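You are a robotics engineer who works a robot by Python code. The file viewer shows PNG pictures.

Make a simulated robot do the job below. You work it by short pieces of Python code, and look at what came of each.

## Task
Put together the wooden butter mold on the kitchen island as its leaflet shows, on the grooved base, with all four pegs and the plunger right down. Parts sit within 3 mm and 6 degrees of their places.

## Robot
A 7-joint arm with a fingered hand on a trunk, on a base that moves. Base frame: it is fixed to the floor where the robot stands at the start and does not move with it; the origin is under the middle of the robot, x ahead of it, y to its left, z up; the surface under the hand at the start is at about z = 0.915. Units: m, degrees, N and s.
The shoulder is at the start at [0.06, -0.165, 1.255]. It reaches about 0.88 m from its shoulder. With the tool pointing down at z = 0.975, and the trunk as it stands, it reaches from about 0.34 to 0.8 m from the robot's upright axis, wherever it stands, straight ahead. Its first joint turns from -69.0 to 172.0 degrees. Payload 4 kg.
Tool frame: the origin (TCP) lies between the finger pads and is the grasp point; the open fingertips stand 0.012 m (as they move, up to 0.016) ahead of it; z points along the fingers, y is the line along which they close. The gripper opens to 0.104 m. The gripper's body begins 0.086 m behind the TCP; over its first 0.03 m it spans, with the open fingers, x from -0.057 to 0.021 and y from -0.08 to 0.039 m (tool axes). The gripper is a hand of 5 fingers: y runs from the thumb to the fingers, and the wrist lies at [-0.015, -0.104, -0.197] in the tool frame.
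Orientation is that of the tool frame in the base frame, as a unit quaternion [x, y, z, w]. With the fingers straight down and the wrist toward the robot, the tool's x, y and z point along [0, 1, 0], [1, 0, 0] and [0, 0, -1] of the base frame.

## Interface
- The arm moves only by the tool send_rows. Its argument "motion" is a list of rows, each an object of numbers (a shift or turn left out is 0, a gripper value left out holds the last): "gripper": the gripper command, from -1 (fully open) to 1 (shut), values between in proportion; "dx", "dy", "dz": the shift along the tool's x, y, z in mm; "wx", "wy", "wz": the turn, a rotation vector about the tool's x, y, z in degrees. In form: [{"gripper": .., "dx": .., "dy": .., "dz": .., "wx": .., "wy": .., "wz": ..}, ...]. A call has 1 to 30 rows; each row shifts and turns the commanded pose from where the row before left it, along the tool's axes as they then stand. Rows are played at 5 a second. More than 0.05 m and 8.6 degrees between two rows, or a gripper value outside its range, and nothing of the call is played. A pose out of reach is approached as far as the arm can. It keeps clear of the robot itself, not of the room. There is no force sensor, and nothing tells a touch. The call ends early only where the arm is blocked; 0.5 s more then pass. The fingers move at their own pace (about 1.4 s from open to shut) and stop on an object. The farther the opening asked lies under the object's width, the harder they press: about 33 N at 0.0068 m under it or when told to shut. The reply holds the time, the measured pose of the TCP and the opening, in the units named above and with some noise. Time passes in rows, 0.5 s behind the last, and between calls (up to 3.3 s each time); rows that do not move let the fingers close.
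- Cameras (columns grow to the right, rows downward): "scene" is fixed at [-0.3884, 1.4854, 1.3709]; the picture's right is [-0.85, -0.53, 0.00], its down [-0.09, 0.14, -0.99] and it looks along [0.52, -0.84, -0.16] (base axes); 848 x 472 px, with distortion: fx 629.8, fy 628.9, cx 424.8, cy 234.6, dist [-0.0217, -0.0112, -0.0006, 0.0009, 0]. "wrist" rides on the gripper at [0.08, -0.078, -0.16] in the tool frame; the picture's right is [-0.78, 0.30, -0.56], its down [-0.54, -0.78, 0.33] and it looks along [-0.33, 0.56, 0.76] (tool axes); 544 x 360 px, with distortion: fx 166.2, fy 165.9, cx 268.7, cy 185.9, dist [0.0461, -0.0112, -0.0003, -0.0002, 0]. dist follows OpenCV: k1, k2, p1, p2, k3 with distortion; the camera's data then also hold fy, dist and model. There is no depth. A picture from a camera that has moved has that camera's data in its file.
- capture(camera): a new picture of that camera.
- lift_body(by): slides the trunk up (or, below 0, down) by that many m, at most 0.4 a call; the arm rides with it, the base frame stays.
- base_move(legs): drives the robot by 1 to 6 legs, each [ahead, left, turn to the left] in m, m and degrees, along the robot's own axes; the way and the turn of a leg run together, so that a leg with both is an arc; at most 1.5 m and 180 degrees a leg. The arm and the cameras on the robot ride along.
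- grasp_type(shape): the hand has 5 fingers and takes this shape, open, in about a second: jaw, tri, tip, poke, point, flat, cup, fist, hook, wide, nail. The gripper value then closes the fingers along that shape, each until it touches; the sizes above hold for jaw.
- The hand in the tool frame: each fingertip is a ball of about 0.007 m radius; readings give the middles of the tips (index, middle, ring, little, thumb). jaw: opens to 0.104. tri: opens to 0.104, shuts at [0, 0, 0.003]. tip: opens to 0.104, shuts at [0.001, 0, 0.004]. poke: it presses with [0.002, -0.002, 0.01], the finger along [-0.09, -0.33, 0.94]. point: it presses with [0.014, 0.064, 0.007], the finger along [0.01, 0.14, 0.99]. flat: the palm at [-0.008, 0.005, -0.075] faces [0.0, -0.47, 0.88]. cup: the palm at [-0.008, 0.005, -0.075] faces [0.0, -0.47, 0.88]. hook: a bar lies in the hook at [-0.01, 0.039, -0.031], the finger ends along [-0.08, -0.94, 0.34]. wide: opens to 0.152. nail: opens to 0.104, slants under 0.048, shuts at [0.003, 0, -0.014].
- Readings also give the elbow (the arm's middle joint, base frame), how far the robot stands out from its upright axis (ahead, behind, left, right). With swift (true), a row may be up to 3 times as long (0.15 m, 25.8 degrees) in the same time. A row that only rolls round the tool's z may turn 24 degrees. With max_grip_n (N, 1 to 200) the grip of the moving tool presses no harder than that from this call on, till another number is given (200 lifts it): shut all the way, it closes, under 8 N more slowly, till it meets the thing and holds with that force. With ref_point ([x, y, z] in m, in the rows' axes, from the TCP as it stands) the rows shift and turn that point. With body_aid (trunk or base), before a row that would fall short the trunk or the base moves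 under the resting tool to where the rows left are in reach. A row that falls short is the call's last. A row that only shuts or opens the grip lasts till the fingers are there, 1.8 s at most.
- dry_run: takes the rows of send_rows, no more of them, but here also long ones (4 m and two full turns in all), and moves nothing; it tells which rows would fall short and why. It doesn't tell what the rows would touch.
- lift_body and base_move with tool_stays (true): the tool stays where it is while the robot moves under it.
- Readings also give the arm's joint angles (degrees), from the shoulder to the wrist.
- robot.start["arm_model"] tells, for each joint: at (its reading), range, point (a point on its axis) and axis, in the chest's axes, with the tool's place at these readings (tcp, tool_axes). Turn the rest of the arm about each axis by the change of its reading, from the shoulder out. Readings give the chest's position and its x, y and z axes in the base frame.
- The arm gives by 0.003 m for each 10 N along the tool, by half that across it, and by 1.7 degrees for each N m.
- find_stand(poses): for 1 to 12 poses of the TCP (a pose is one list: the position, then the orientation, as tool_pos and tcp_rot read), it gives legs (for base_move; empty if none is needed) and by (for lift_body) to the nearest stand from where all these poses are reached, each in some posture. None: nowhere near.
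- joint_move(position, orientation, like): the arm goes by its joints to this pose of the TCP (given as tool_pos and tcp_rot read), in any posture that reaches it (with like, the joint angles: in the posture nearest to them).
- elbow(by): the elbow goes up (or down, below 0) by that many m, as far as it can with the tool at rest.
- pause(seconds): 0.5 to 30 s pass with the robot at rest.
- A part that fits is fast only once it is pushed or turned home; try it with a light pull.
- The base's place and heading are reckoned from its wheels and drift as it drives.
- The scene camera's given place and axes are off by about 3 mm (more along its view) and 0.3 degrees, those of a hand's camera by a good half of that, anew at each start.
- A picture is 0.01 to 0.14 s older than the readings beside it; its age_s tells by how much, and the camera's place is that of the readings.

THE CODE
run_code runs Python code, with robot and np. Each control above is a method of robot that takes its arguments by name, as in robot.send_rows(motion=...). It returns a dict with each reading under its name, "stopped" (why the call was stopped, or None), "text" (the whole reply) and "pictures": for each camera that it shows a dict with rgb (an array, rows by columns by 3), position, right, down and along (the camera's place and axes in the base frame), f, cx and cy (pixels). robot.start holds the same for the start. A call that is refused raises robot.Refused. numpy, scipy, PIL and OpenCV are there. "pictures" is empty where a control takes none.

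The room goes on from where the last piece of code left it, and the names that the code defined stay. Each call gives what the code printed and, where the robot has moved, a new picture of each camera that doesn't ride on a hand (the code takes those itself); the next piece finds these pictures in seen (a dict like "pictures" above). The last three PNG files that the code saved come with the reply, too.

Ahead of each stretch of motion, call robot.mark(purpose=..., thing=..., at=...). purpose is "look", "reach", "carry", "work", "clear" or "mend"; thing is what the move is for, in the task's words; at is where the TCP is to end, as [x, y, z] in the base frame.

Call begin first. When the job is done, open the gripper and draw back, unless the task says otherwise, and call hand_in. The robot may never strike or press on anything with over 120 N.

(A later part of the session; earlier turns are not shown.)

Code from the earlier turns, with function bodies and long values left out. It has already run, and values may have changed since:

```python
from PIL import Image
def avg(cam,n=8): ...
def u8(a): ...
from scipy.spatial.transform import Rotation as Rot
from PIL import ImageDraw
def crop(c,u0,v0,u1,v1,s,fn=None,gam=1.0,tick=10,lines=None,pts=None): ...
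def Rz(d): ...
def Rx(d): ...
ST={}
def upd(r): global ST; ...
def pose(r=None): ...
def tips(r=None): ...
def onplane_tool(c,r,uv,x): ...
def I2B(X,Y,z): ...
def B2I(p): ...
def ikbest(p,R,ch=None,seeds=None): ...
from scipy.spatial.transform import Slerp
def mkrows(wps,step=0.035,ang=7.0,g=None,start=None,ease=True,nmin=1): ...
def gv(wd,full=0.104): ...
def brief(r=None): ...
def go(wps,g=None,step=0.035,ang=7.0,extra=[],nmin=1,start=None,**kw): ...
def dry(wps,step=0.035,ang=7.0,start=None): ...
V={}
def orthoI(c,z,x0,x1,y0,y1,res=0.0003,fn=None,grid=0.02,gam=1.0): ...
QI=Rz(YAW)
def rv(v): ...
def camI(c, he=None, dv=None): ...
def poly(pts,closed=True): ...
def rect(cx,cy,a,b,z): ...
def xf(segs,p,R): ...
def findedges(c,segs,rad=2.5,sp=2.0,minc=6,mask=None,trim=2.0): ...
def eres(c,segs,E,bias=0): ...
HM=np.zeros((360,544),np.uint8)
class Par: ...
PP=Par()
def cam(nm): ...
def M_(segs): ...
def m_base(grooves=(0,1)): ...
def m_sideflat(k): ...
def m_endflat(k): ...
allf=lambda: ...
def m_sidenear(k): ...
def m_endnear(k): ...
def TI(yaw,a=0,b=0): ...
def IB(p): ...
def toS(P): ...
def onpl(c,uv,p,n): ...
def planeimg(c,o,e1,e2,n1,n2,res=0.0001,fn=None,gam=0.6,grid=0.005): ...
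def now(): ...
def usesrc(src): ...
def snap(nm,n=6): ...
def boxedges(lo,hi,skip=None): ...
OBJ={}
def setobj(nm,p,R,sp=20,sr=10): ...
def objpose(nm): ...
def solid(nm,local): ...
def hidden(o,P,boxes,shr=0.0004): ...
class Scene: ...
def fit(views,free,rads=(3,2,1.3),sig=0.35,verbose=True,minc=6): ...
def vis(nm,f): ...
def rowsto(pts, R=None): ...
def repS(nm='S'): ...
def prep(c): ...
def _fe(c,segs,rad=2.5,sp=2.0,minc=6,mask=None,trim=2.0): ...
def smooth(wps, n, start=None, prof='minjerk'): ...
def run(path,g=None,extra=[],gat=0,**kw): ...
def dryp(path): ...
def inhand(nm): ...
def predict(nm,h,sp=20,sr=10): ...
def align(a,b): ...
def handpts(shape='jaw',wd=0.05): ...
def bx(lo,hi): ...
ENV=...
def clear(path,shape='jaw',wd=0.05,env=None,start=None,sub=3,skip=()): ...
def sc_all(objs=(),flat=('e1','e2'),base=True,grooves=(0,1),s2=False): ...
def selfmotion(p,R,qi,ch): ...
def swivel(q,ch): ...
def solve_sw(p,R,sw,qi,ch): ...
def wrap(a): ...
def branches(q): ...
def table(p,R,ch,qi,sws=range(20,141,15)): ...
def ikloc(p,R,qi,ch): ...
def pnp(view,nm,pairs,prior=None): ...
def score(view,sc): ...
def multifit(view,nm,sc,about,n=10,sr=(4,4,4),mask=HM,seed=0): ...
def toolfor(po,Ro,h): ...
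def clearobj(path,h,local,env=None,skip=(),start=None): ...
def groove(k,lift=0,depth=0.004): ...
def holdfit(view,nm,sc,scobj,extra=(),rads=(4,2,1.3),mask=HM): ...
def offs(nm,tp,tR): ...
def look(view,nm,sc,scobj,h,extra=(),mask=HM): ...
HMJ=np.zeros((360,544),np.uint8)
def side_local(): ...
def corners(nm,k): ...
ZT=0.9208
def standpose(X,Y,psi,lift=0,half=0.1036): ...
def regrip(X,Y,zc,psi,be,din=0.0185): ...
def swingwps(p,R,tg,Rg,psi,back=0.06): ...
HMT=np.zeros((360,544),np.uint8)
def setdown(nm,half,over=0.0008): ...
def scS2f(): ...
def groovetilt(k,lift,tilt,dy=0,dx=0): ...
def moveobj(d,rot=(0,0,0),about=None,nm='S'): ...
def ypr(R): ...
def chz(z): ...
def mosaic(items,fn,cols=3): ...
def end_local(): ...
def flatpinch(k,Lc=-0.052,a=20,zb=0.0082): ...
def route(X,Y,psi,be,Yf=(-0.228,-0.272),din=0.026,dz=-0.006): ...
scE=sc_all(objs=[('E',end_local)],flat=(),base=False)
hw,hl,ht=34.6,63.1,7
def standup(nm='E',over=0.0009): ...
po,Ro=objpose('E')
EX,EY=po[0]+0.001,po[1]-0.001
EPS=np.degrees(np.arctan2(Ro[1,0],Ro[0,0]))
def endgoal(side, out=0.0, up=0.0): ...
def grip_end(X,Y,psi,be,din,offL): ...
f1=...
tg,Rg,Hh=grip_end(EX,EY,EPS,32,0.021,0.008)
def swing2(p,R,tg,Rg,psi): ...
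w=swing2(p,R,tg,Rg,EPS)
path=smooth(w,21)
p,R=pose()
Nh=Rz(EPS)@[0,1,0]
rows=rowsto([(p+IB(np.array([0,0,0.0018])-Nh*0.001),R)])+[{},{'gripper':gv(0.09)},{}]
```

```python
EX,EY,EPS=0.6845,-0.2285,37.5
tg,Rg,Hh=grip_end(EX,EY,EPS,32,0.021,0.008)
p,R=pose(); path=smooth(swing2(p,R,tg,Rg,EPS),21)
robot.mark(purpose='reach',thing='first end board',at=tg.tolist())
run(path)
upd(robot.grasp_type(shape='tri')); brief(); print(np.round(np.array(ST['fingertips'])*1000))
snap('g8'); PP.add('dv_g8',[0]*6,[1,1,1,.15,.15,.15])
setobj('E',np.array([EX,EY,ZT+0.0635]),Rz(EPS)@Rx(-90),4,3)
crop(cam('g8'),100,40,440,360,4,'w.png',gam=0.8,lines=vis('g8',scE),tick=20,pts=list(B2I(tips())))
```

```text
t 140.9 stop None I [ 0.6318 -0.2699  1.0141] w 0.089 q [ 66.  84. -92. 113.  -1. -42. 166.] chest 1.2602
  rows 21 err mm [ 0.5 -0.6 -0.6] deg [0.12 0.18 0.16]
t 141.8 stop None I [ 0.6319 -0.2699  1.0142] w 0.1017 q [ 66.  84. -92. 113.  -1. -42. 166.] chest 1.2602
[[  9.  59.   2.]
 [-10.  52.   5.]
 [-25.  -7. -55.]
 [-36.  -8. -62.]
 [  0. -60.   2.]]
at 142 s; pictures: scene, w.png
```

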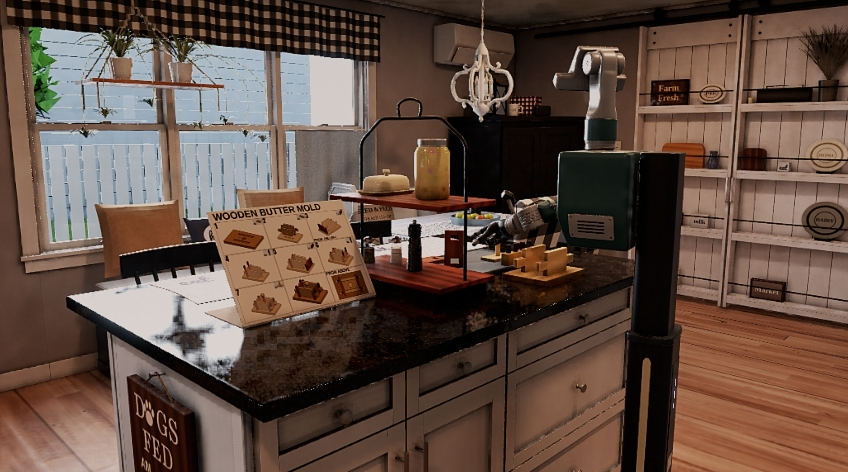

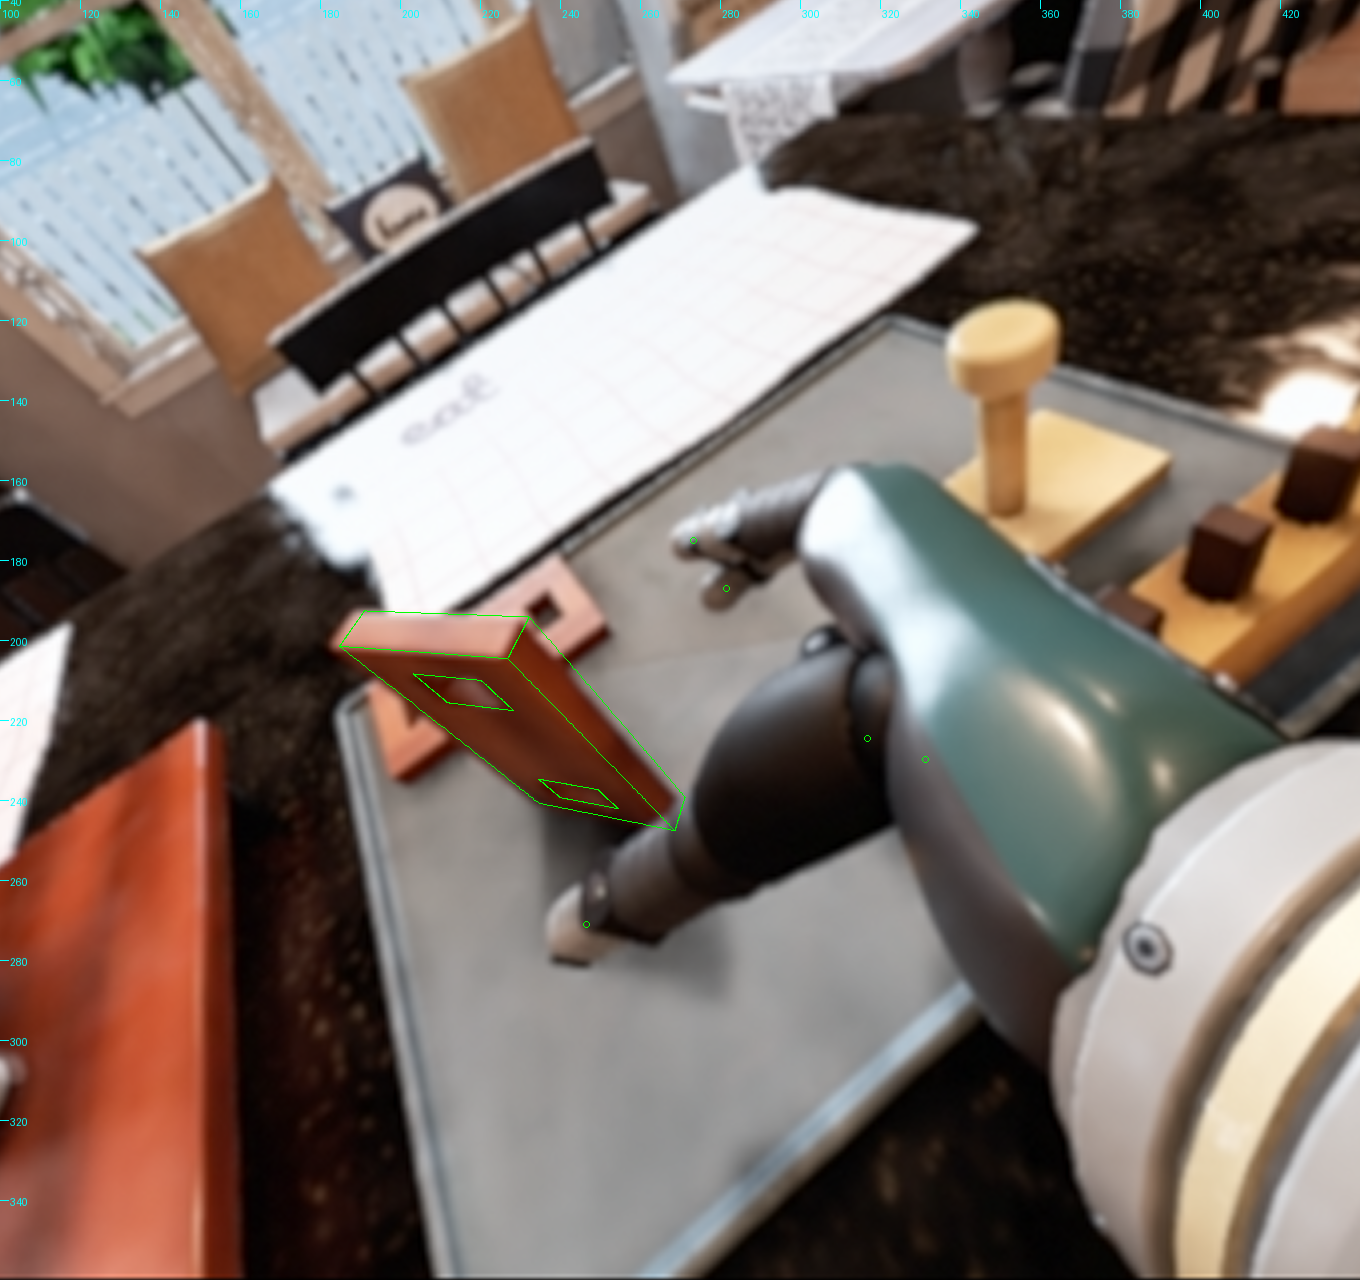

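```python
def handpts(shape='jaw',wd=0.05):
    S=[]; h=wd/2+0.007
    def chain(pts,r0,r1):
        pts=np.array(pts)
        for i in range(len(pts)-1):
            for t in np.linspace(0,1,5): S.append((*(pts[i]*(1-t)+pts[i+1]*t),r0+(r1-r0)*(i+t)/(len(pts)-1)))
    fx={'tip':[0,0,0,0],'tri':[0.009,-0.010,0,0]}.get(shape,[0.006,-0.011,-0.028,-0.043]); mx=[0.010,-0.009,-0.028,-0.046]; fz=[0.004,0.004,0,-0.015]
    for k in range(4):
        m=np.array([mx[k],0.028,-0.08])
        if (shape=='tip' and k>0) or (shape=='tri' and k>1): chain([(mx[k],-0.005,-0.05),(mx[k],0.002,-0.028),(mx[k],0.026,-0.026),m],0.008,0.011)
        else:
            t=np.array([fx[k],h,fz[k]]); chain([t,0.5*(t+m)+[0,0.011,-0.002],m],0.007,0.011)
    chain([(0,-h,0.003),(0,-h*0.75-0.007,-0.014),(0,-h*0.4-0.014,-0.045)],0.007,0.013); chain([(0,-h*0.4-0.014,-0.045),(-0.005,-0.035,-0.095)],0.016,0.022)
    for x in (-0.04,-0.018,0.004): chain([(x,0.022,-0.088),(x,-0.045,-0.125)],0.017,0.02)
    chain([(-0.015,-0.055,-0.135),(-0.015,-0.104,-0.197)],0.036,0.05)
    S.append((0.085,-0.085,-0.17,0.028)); S.append((0.05,-0.085,-0.17,0.02))
    return np.array(S)
OBJ['E']=Rz(EPS)@Rx(-90); PP.add('E',[EX*1000,EY*1000,ZT*1000+64.5,0,0,0],[5,5,3,.05,.05,4])
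fit({'g7':(scE,HM),'g8':(scE,HM)},['E','dv_g7','dv_g8'],rads=(3,2,1.3),verbose=2); repS('E')
po,Ro=objpose('E'); EX,EY=po[:2]; EPS=np.degrees(np.arctan2(Ro[1,0],Ro[0,0]))
tg,Rg,Hh=grip_end(EX,EY,EPS,32,0.021,0.008); ENV['E']=[(np.array([EX,EY,ZT+0.0635]),np.array([0.035,0.064,0.007]),Rz(EPS)@Rx(-90))]
path=smooth([(tg,Rg)],7); clear(path,'tri',0.036); dryp(path)
```

```text
g7 129 med|e| 0.23
g8 120 med|e| 0.23
E [683.77, -227.47, 986.42, 0.02, 0.02, 0.27] +- [0.89, 0.72, 0.83, 0.05, 0.05, 0.26]
dv_g7 [1.05, 0.42, -0.08, -0.1, -0.08, 0.04] +- [0.8, 0.73, 0.77, 0.12, 0.13, 0.14]
dv_g8 [-1.03, -0.47, -0.04, -0.12, -0.07, -0.04] +- [0.81, 0.73, 0.77, 0.11, 0.14, 0.14]
pos [ 0.6838 -0.2275  0.9864] 
U [ 0.7905  0.6125 -0.    ] L [-0.0004  0.0004 -1.    ] N [-0.6125  0.7905  0.0005]
tips in board [[-60.1, -34.2, -60.8], [-68.4, -16.7, -53.8], [-126.5, -35.8, 5.6], [-138.6, -30.7, 6.8], [-65.4, -27.0, 57.9]]
counter 29@6; tray 21@6; rack 33@3; pegs 27@0; SA 17@6; E 7@6[0.0, -0.025, -0.03]
every row is in reach
at 142 s; pictures: scene
```

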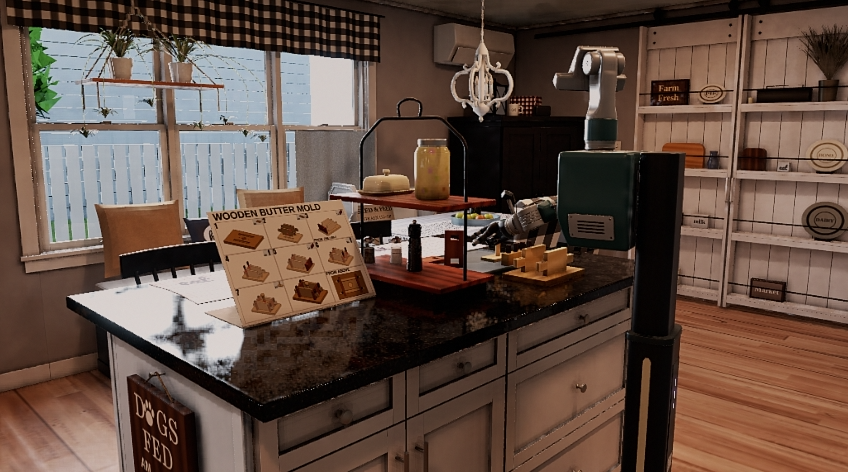

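```python
run(path,g=gv(0.04))
look('g9','E',scE,scE,None); repS('E'); print(np.round(np.array(ST['fingertips'])*1000))
crop(cam('g9'),140,100,380,340,5,'w.png',gam=0.7,lines=vis('g9',scE),tick=20,pts=list(B2I(tips())))
```

```text
t 144.0 stop None I [ 0.6706 -0.2375  0.9773] w 0.0401 q [ 68.  74. -97. 105.  -4. -44. 171.] chest 1.2569
  rows 7 err mm [-0.4 -0.2 -0.6] deg [ 0.   -0.43 -0.18]
g9 123 med|e| 0.24
E [684.39, -227.67, 984.92, 0.33, 0.6, 0.22] +- [1.23, 0.98, 1.1, 0.23, 0.3, 0.32]
dv_g9 [-0.04, 0.02, 0.09, -0.0, -0.0, 0.0] +- [0.97, 0.97, 0.97, 0.15, 0.15, 0.15]
pos [ 0.6844 -0.2277  0.9849] 
U [ 0.7881  0.6155 -0.0047] L [-0.0108  0.0061 -0.9999] N [-0.6154  0.7881  0.0115]
tips in board [[-8.3, 1.6, -26.5], [-18.5, 17.2, -26.7], [-76.6, 0.7, 8.4], [-87.7, 6.1, 9.5], [-14.4, 9.4, 29.2]]
[[  9.  27.   5.]
 [ -9.  27.   4.]
 [-25.  -7. -55.]
 [-35.  -8. -61.]
 [  0. -29.   3.]]
at 144 s; pictures: scene, w.png
```

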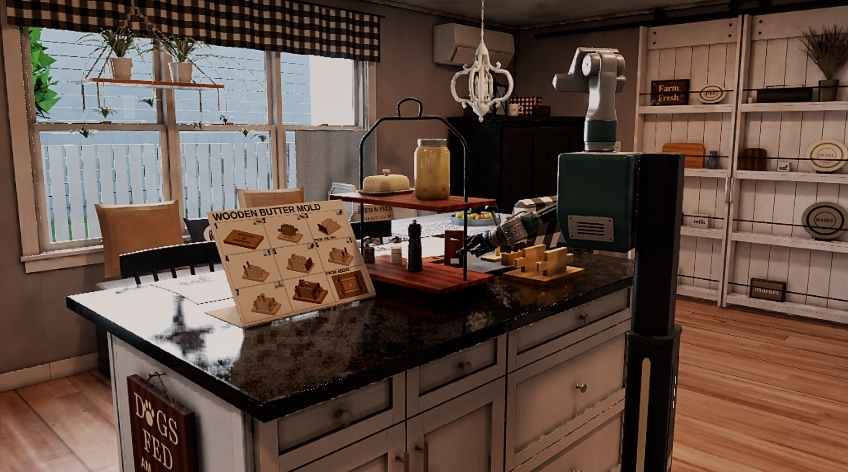

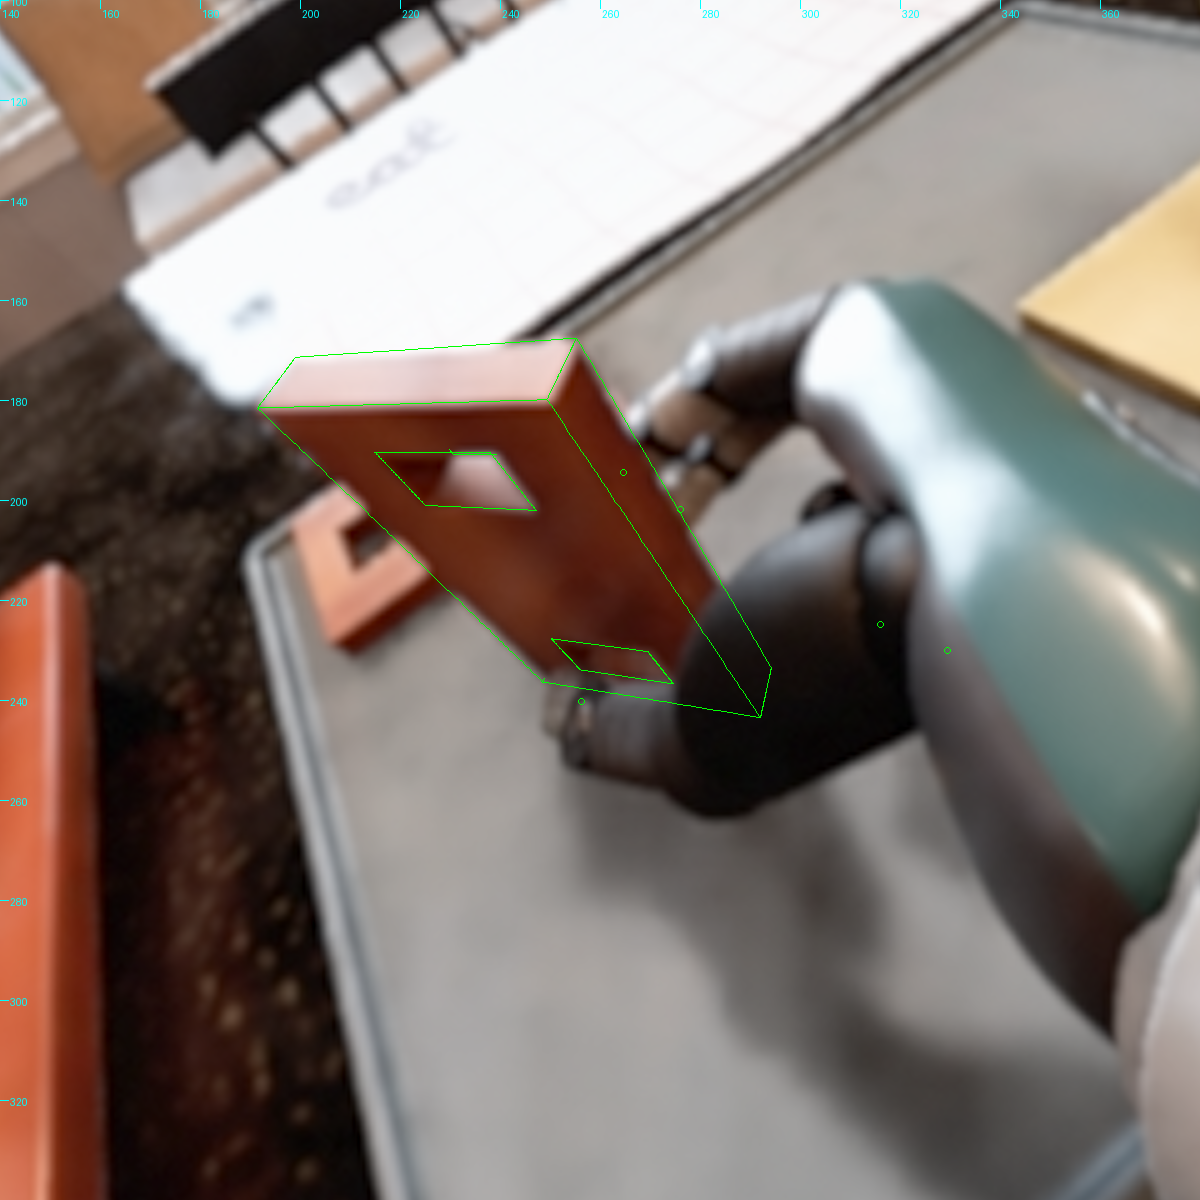

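```python
upd(robot.send_rows(motion=[{'gripper':1.0},{}],max_grip_n=16)); brief(); print(np.round(np.array(ST['fingertips'])*1000))
# mask of the hand in the tri grip
m=Image.new('L',(544,360),0); d=ImageDraw.Draw(m)
snap('g10'); PP.add('dv_g10',[0]*6,[1,1,1,.15,.15,.15])
crop(cam('g10'),140,100,380,340,5,'w.png',gam=0.6,lines=vis('g10',scE),tick=20,pts=list(B2I(tips())))
Image.fromarray(u8(np.hstack([HM*255.,HMJ*255.,HMT*255.]))).save('c.png')
```

```text
t 146.3 stop None I [ 0.6707 -0.2374  0.9775] w 0.0064 q [ 68.  74. -97. 105.  -4. -44. 171.] chest 1.2569
[[  9.   9.   5.]
 [ -9.  10.   4.]
 [-25.  -7. -62.]
 [-36.  -7. -68.]
 [ -0. -15.   3.]]
at 146 s; pictures: scene, w.png, c.png
```

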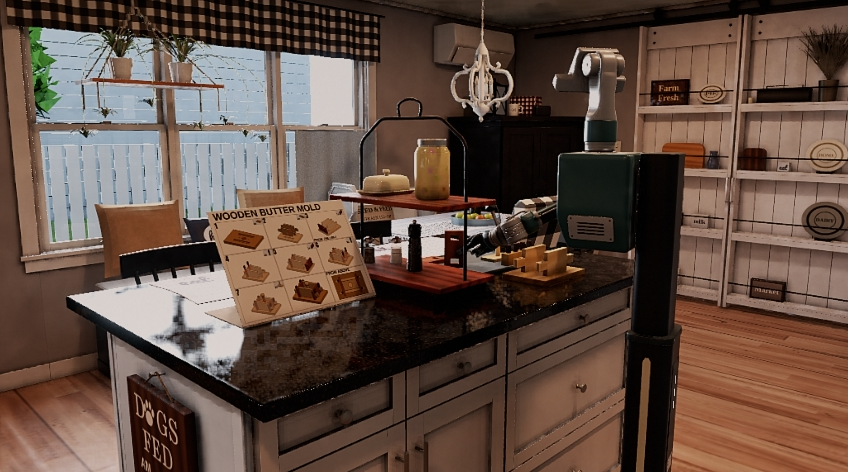

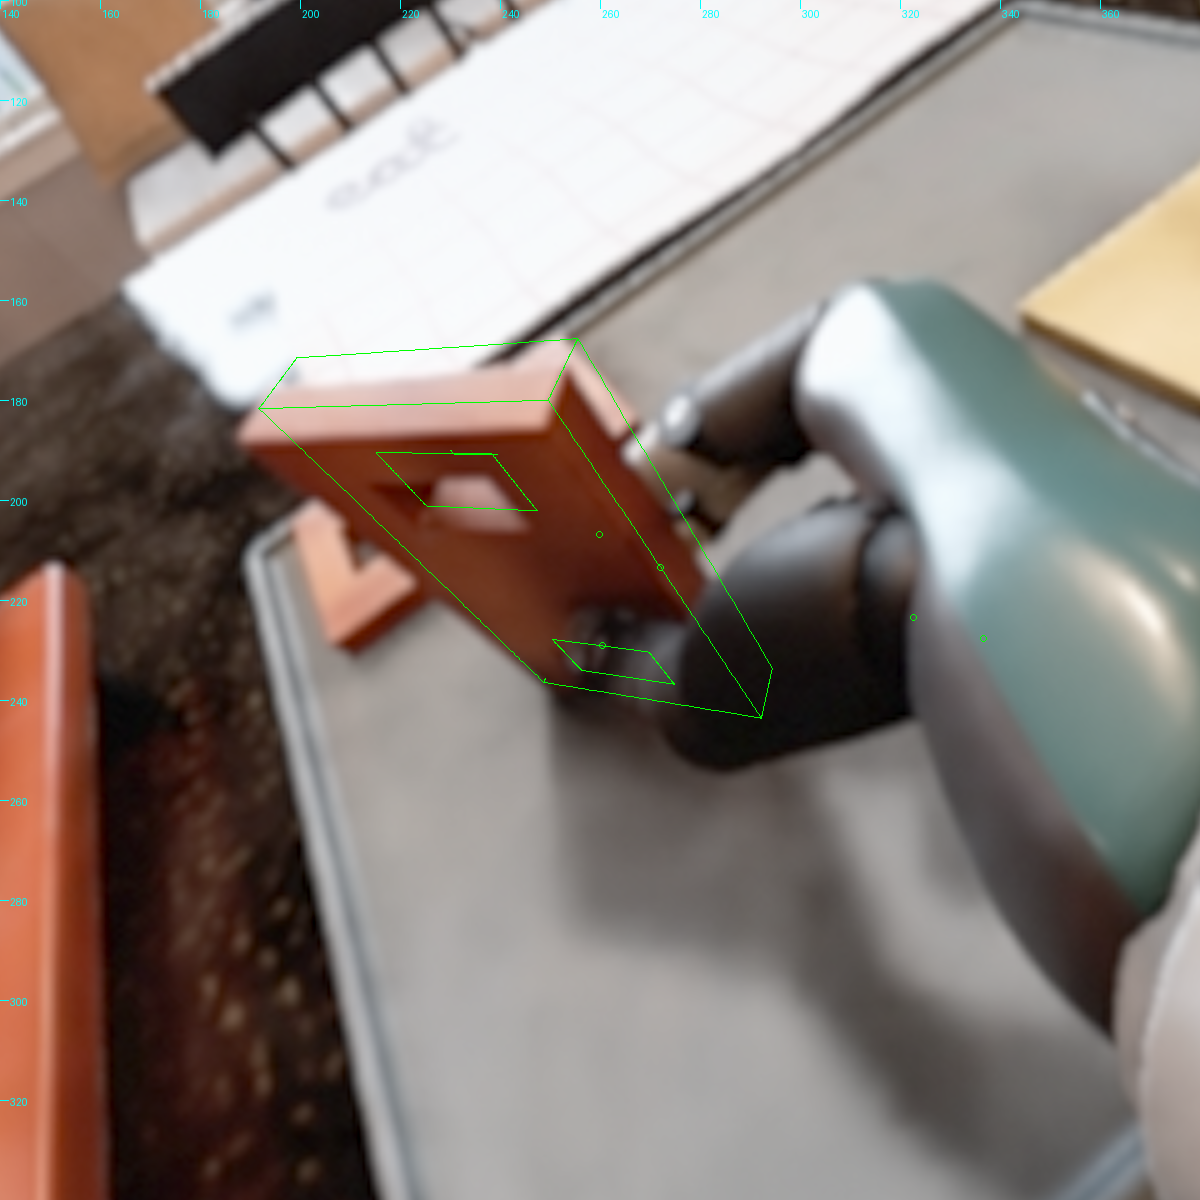

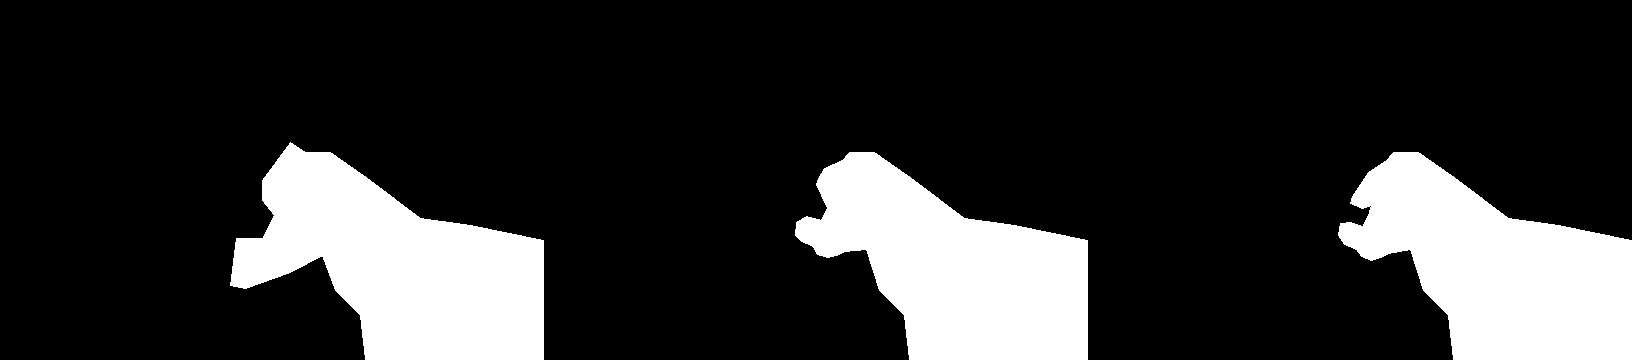

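```python
setobj('E',*objpose('E'),4,5); pnp('g10','E',[((hw,-hl,ht),(187,187)),((-hw,-hl,ht),(248.8,185.5)),((-hw,-hl,-ht),(254.3,174.3)),((hw,-hl,-ht),(194,177.5)),((-14.4,-30.6,ht),(246,206.3)),((14.4,-49,ht),(212,196.3))])
fit({'g10':(scE,HMJ)},['E'],rads=(2,1.3)); repS('E'); H=inhand('E'); print(H[0].round(4),Hh[0].round(4),np.degrees(Rot.from_matrix(H[1]@Hh[1].T).as_rotvec()).round(1))
Hn=(H[0]*0.5+Hh[0]*0.5,Hh[1])
gp,gR=endgoal(1,out=0.056,up=0.022); tp,tR=toolfor(gp,gR,Hn); print(B2I(tp),ypr(tR))
p,R=pose(); sl=Slerp([0,1],Rot.from_matrix([R,tR])); print(np.degrees(Rot.from_matrix(R.T@tR).magnitude()))
w=[(p+[0,0,0.035],R),(IB(np.array([0.60,-0.235,1.06])),sl(0.33).as_matrix()),(IB(np.array([0.48,-0.215,1.065])),sl(0.75).as_matrix()),(tp+[0,0,0.025],sl(0.98).as_matrix()),(tp,tR)]
path=smooth(w,29); ENV.pop('E',None)
clear(path,'tri',0.014); clearobj(path,Hn,end_local); dryp(path); print(max(np.linalg.norm([r['wx'],r['wy'],r['wz']]) for r in rowsto(path)))
q=np.array(ST['joint angles'])
for k in range(0,29,3):
    q,e,m=ikloc(*path[k],q,chz(1.257)); print(k,ypr(path[k][1]),q.round(),round(e,4),round(m))
```

```text
pnp [ 0.6  5.3 -1.3  0.1 -3.2  3.2] 1.03
g10 127 med|e| 0.32
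E [683.53, -224.73, 984.55, -2.08, 1.03, -0.29] +- [0.95, 0.14, 0.51, 0.16, 0.4, 0.37]
pos [ 0.6835 -0.2247  0.9845] 
U [0.7557 0.655  0.0023] L [ 0.0266 -0.0271 -0.9993] N [-0.6544  0.7552 -0.0378]
tips in board [[-9.4, 2.1, -10.8], [-19.8, 17.0, -10.2], [-83.4, -4.4, 9.2], [-94.6, 1.1, 10.1], [-14.8, 8.5, 14.2]]
[ 0.0154 -0.0022  0.0116] [ 0.014  -0.      0.0103] [ 1.8 -0.1 -3.4]
[ 0.40830896 -0.21503535  1.00668746] [89.8 32.   0. ]
153.42564712306591
counter 30@0; tray 22@0; rack 40@0; pegs 54@0; SA 17@0; SB 39@28
obj: counter 14@0; tray 6@0; base 21@28; SA 11@27; e2 47@0; SB 11@28
every row is in reach

6.193202241167326
0 [-52.4 -58.3   0.3] [ 24.  69. -43. 105.   1. -44. 149.] 0.0 23
3 [-45.9 -55.8   6.5] [ 27.  75. -43. 109.   6. -40. 141.] 0.0 31
6 [-31.5 -48.3  17.9] [ 26.  83. -44. 112.  -0. -30. 135.] 0.0 32
9 [-14.6 -37.4  26.9] [ 25.  92. -47. 115. -16. -19. 138.] 0.0 29
12 [  5.3 -23.1  32.3] [ 33.  97. -57. 117. -39. -11. 147.] 0.0 25
15 [26.7 -7.1 32.9] [ 63.  99. -83. 120. -45.   1. 135.] 0.0 24
18 [47.2  7.8 28.6] [ 67. 103. -84. 124. -48.  11. 123.] 0.0 20
21 [64.9 19.6 20.3] [ 68. 107. -83. 128. -54.  20. 113.] 0.0 16
24 [79.8 27.9  9.4] [ 67. 112. -83. 134. -60.  26. 102.] 0.0 10
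27 [89.3 31.8  0.5] [ 64. 109. -85. 135. -69.  26.  97.] 0.0 9
at 146 s; pictures: scene
```

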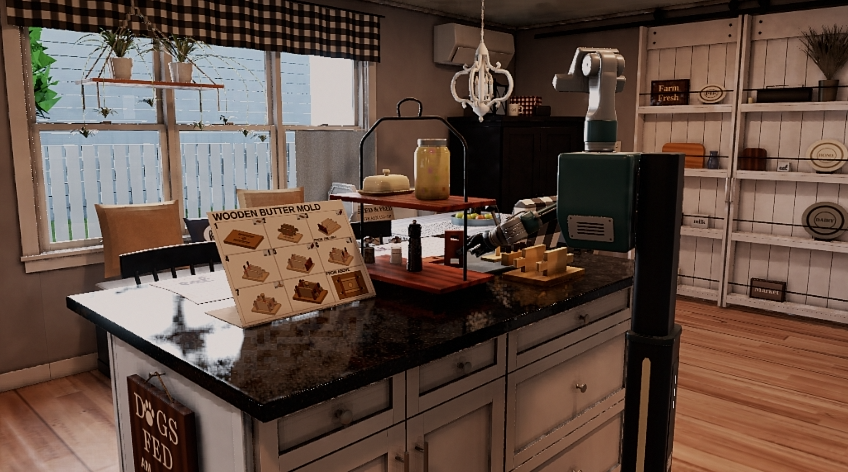

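```python
def carrywps(p,R,tp,tR,mid1,mid2):
    y0,a0,_=ypr(R); y1,a1,_=ypr(tR); f=lambda s,t:TI(y0+(y1-y0)*s,a0+(a1-a0)*t)
    return [(p+[0,0,0.03],R),(IB(np.array(mid1)),f(0.17,0.35)),(IB(0.5*(np.array(mid1)+mid2)+[0,0,0.005]),f(0.42,0.62)),(IB(np.array(mid2)),f(0.72,0.85)),(tp+[0,0,0.025],f(0.98,0.99)),(tp,tR)]
w=carrywps(p,R,tp,tR,(0.625,-0.24,1.05),(0.47,-0.222,1.07))
path=smooth(w,30)
clear(path,'tri',0.014); clearobj(path,Hn,end_local); print(max(np.linalg.norm([r['wx'],r['wy'],r['wz']]) for r in rowsto(path))); dryp(path)
q=np.array(ST['joint angles'])
for k in list(range(0,30,3))+[29]:
    q,e,m=ikloc(*path[k],q,chz(1.257)); print(k,ypr(path[k][1]),q.round(),round(e,4),round(m))
```

```text
counter 31@0; tray 23@0; rack 40@0; pegs 54@0; SA 17@0; SB 39@29
obj: counter 14@0; tray 6@0; base 21@29; SA 10@27; e2 47@0; SB 11@29
6.6113460807917175
every row is in reach

0 [-52.4 -58.3   0.3] [ 24.  69. -43. 105.   2. -44. 149.] 0.0 23
3 [-45.6 -49.4   1.6] [ 33.  75. -45. 108.  22. -45. 127.] 0.0 36
6 [-33.4 -33.5   1.2] [ 42.  78. -46. 109.  46. -52.  95.] 0.0 35
9 [-18.9 -20.4   1.5] [ 46.  79. -46. 111.  58. -58.  71.] 0.0 33
12 [-2.4 -8.9  1.5] [ 48.  82. -46. 115.  64. -62.  52.] 0.0 29
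15 [14.5  1.1  1.1] [ 49.  86. -46. 121.  68. -61.  34.] 0.0 23
18 [32.5 10.   1.9] [ 48.  93. -48. 128.  71. -53.  17.] 0.0 16
21 [50.4 18.6  0. ] [ 47. 100. -50. 133.  76. -45.  -3.] 0.0 11
24 [69.2 25.   1. ] [ 49. 110. -61. 138.  90. -30. -35.] 0.0 6
27 [87.  31.1  0. ] [ 58. 111. -77. 137. 109. -26. -77.] 0.0 7
29 [89.8 32.   0. ] [ 58. 109. -82. 135. 111. -24. -85.] 0.0 9
at 146 s; pictures: scene
```

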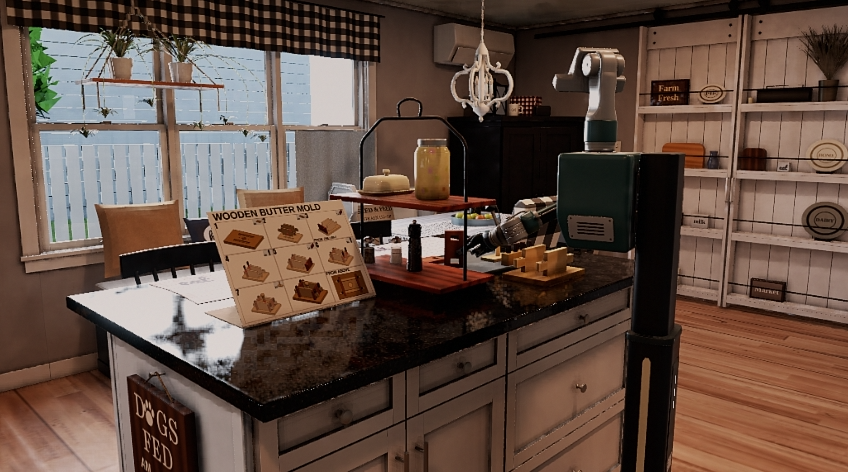

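```python
robot.mark(purpose='carry',thing='first end board',at=toolfor(*endgoal(1),Hn)[0].tolist())
run(path)
scM=sc_all(objs=[('E',end_local),('SA',side_local),('SB',side_local)],flat=(),grooves=())
snap('h1'); predict('E',H,4,6); PP.add('dv_h1',[0]*6,[1,1,1,.15,.15,.15]); print(np.round(np.array(ST['fingertips'])*1000))
crop(cam('h1'),100,100,400,360,4.5,'w.png',gam=0.7,lines=vis('h1',scM),tick=20)
```

```text
t 153.8 stop None I [ 0.4082 -0.2131  1.0103] w 0.0058 q [  93.  109. -108.  135.  100.  -36.  -75.] chest 1.2572
  rows 30 err mm [-0.1  1.9  3.6] deg [-0.03  0.66  0.  ]
[[  8.  10.   4.]
 [ -8.  10.   4.]
 [-25.  -4. -66.]
 [-37.  -6. -71.]
 [ -0. -15.   3.]]
at 154 s; pictures: scene, w.png
```

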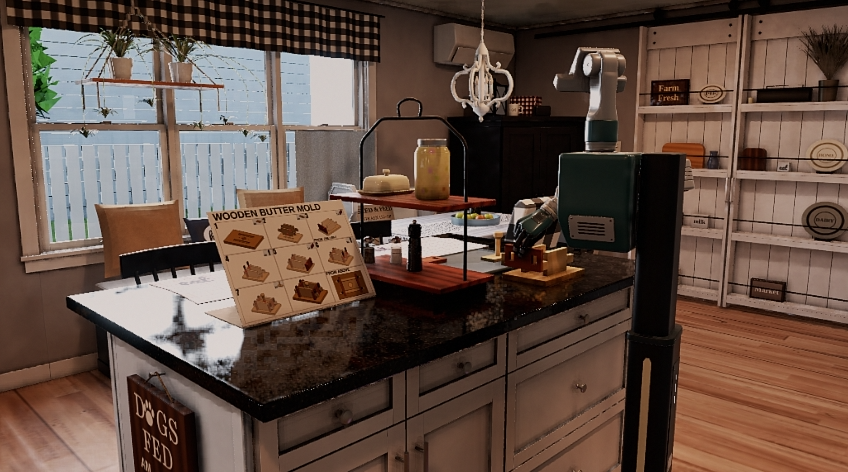

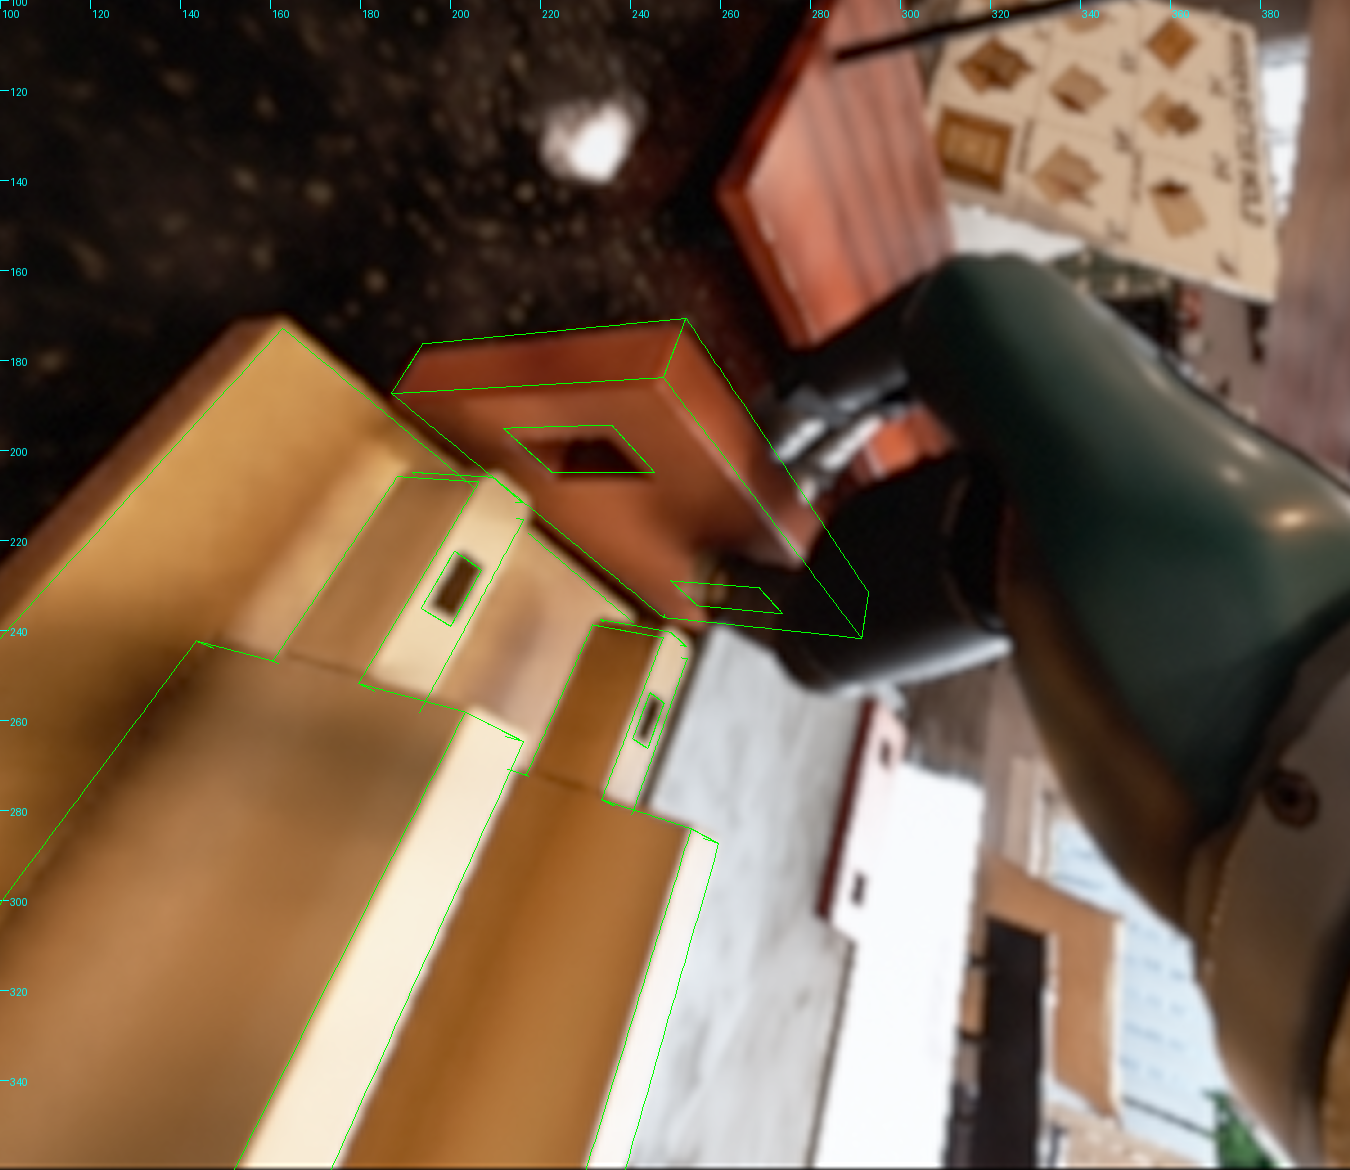

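```python
def lookE(view,H,side=1,mask=HMJ,extra=()):
    if view not in V: snap(view)
    if H is not None: predict('E',H,4,5)
    else: setobj('E',*objpose('E'),4,5)
    PP.add('dv_'+view,[0]*6,[1.5,1.5,1.5,.2,.2,.2])
    fit({view:(scM,mask)},['E','dv_'+view,*extra],rads=(3,2,1.3),verbose=2)
    gp,gR=endgoal(side); offs('E',gp,gR); repS('E')
    po,Ro=objpose('E')
    for nm,s in (('SB',-1),('SA',1)):
        ps,Rs=objpose(nm); tip=ps-side*Rs[:,1]*0.1036
        print(nm,'tenon tip in board (U,L-mortise,N) mm',((Ro.T@(tip-po))*1000-[0,s*PP['endD'][4]/2,0]).round(2))
    print('bottom corners over base',[round(((po+Ro@[0.0346,l*0.0631,n*0.007])[2]*1000-PP['base'][2]),1) for l in (-1,1) for n in (1,-1)])
lookE('h1',H); H=inhand('E')
crop(cam('h1'),140,150,320,300,7.5,'w.png',gam=0.7,lines=vis('h1',scM),tick=20)
```

```text
h1 346 med|e| 0.13
E [401.41, -217.89, 993.97, 0.92, -2.49, 0.58] +- [0.53, 0.41, 0.72, 0.31, 0.3, 0.25]
dv_h1 [-0.62, -1.12, 0.08, -0.02, -0.53, 0.03] +- [0.2, 0.12, 0.24, 0.09, 0.08, 0.09]
offset mm [-0.22 54.21 26.35] rot deg [-2.48 -1.99  2.42]
pos [ 0.4014 -0.2179  0.994 ] 
U [ 0.0356 -0.0425 -0.9985] L [0.9986 0.0395 0.0339] N [ 0.038  -0.9983  0.0439]
tips in board [[-9.4, 3.2, -13.7], [-17.4, 16.7, -13.5], [-85.7, -3.7, 2.8], [-95.5, 4.5, 5.8], [-13.2, 8.7, 11.4]]
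SB tenon tip in board (U,L-mortise,N) mm [25.73 -2.42 14.49]
SA tenon tip in board (U,L-mortise,N) mm [28.29 -0.23 17.58]
bottom corners over base [np.float64(24.7), np.float64(24.1), np.float64(28.9), np.float64(28.3)]
at 154 s; pictures: w.png
```

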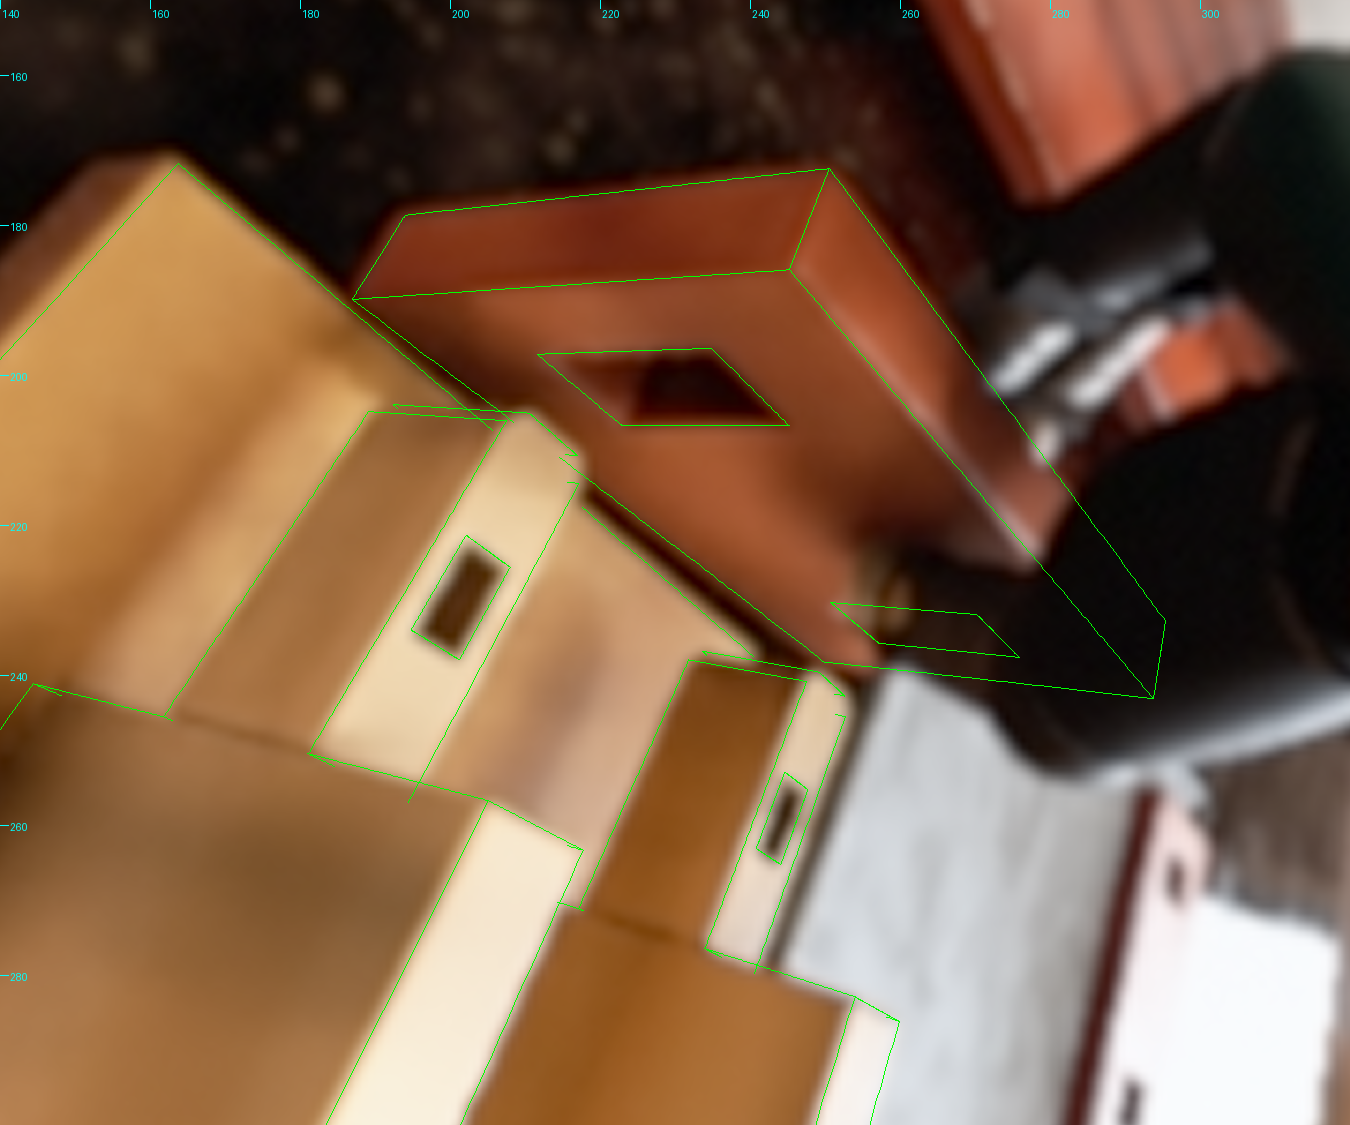

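```python
mosaic([crop(cam('g10'),180,165,290,250,8,gam=0.8),crop(cam('h1'),180,165,290,250,8,gam=0.8),crop(cam('g10'),235,220,275,250,22,gam=0.6,tick=5),crop(cam('h1'),235,220,275,250,22,gam=0.6,tick=5)],'c.png',2)
s=avg('scene',10); sI=camI(s)
def vis2(c,f):
    segs=f(); out=[]
    for a,b in segs:
        T=np.linspace(0,1,13); P=a+T[:,None]*(b-a); h=hidden(c['position'],0.5*(P[1:]+P[:-1]),getattr(f,'boxes',[]))
        out+=[(P[k],P[k+1]) for k in range(12) if not h[k]]
    return out
sI2=dict(sI); sI2['cy']=sI['cy']+1.5; sI2['cx']=sI['cx']+0.2
mosaic([crop(sI2,495,225,590,292,12,gam=0.6),crop(sI2,495,225,590,292,12,gam=0.6,lines=vis2(sI2,scM))],'s.png',1)
```

```text
at 154 s; pictures: c.png, s.png
```

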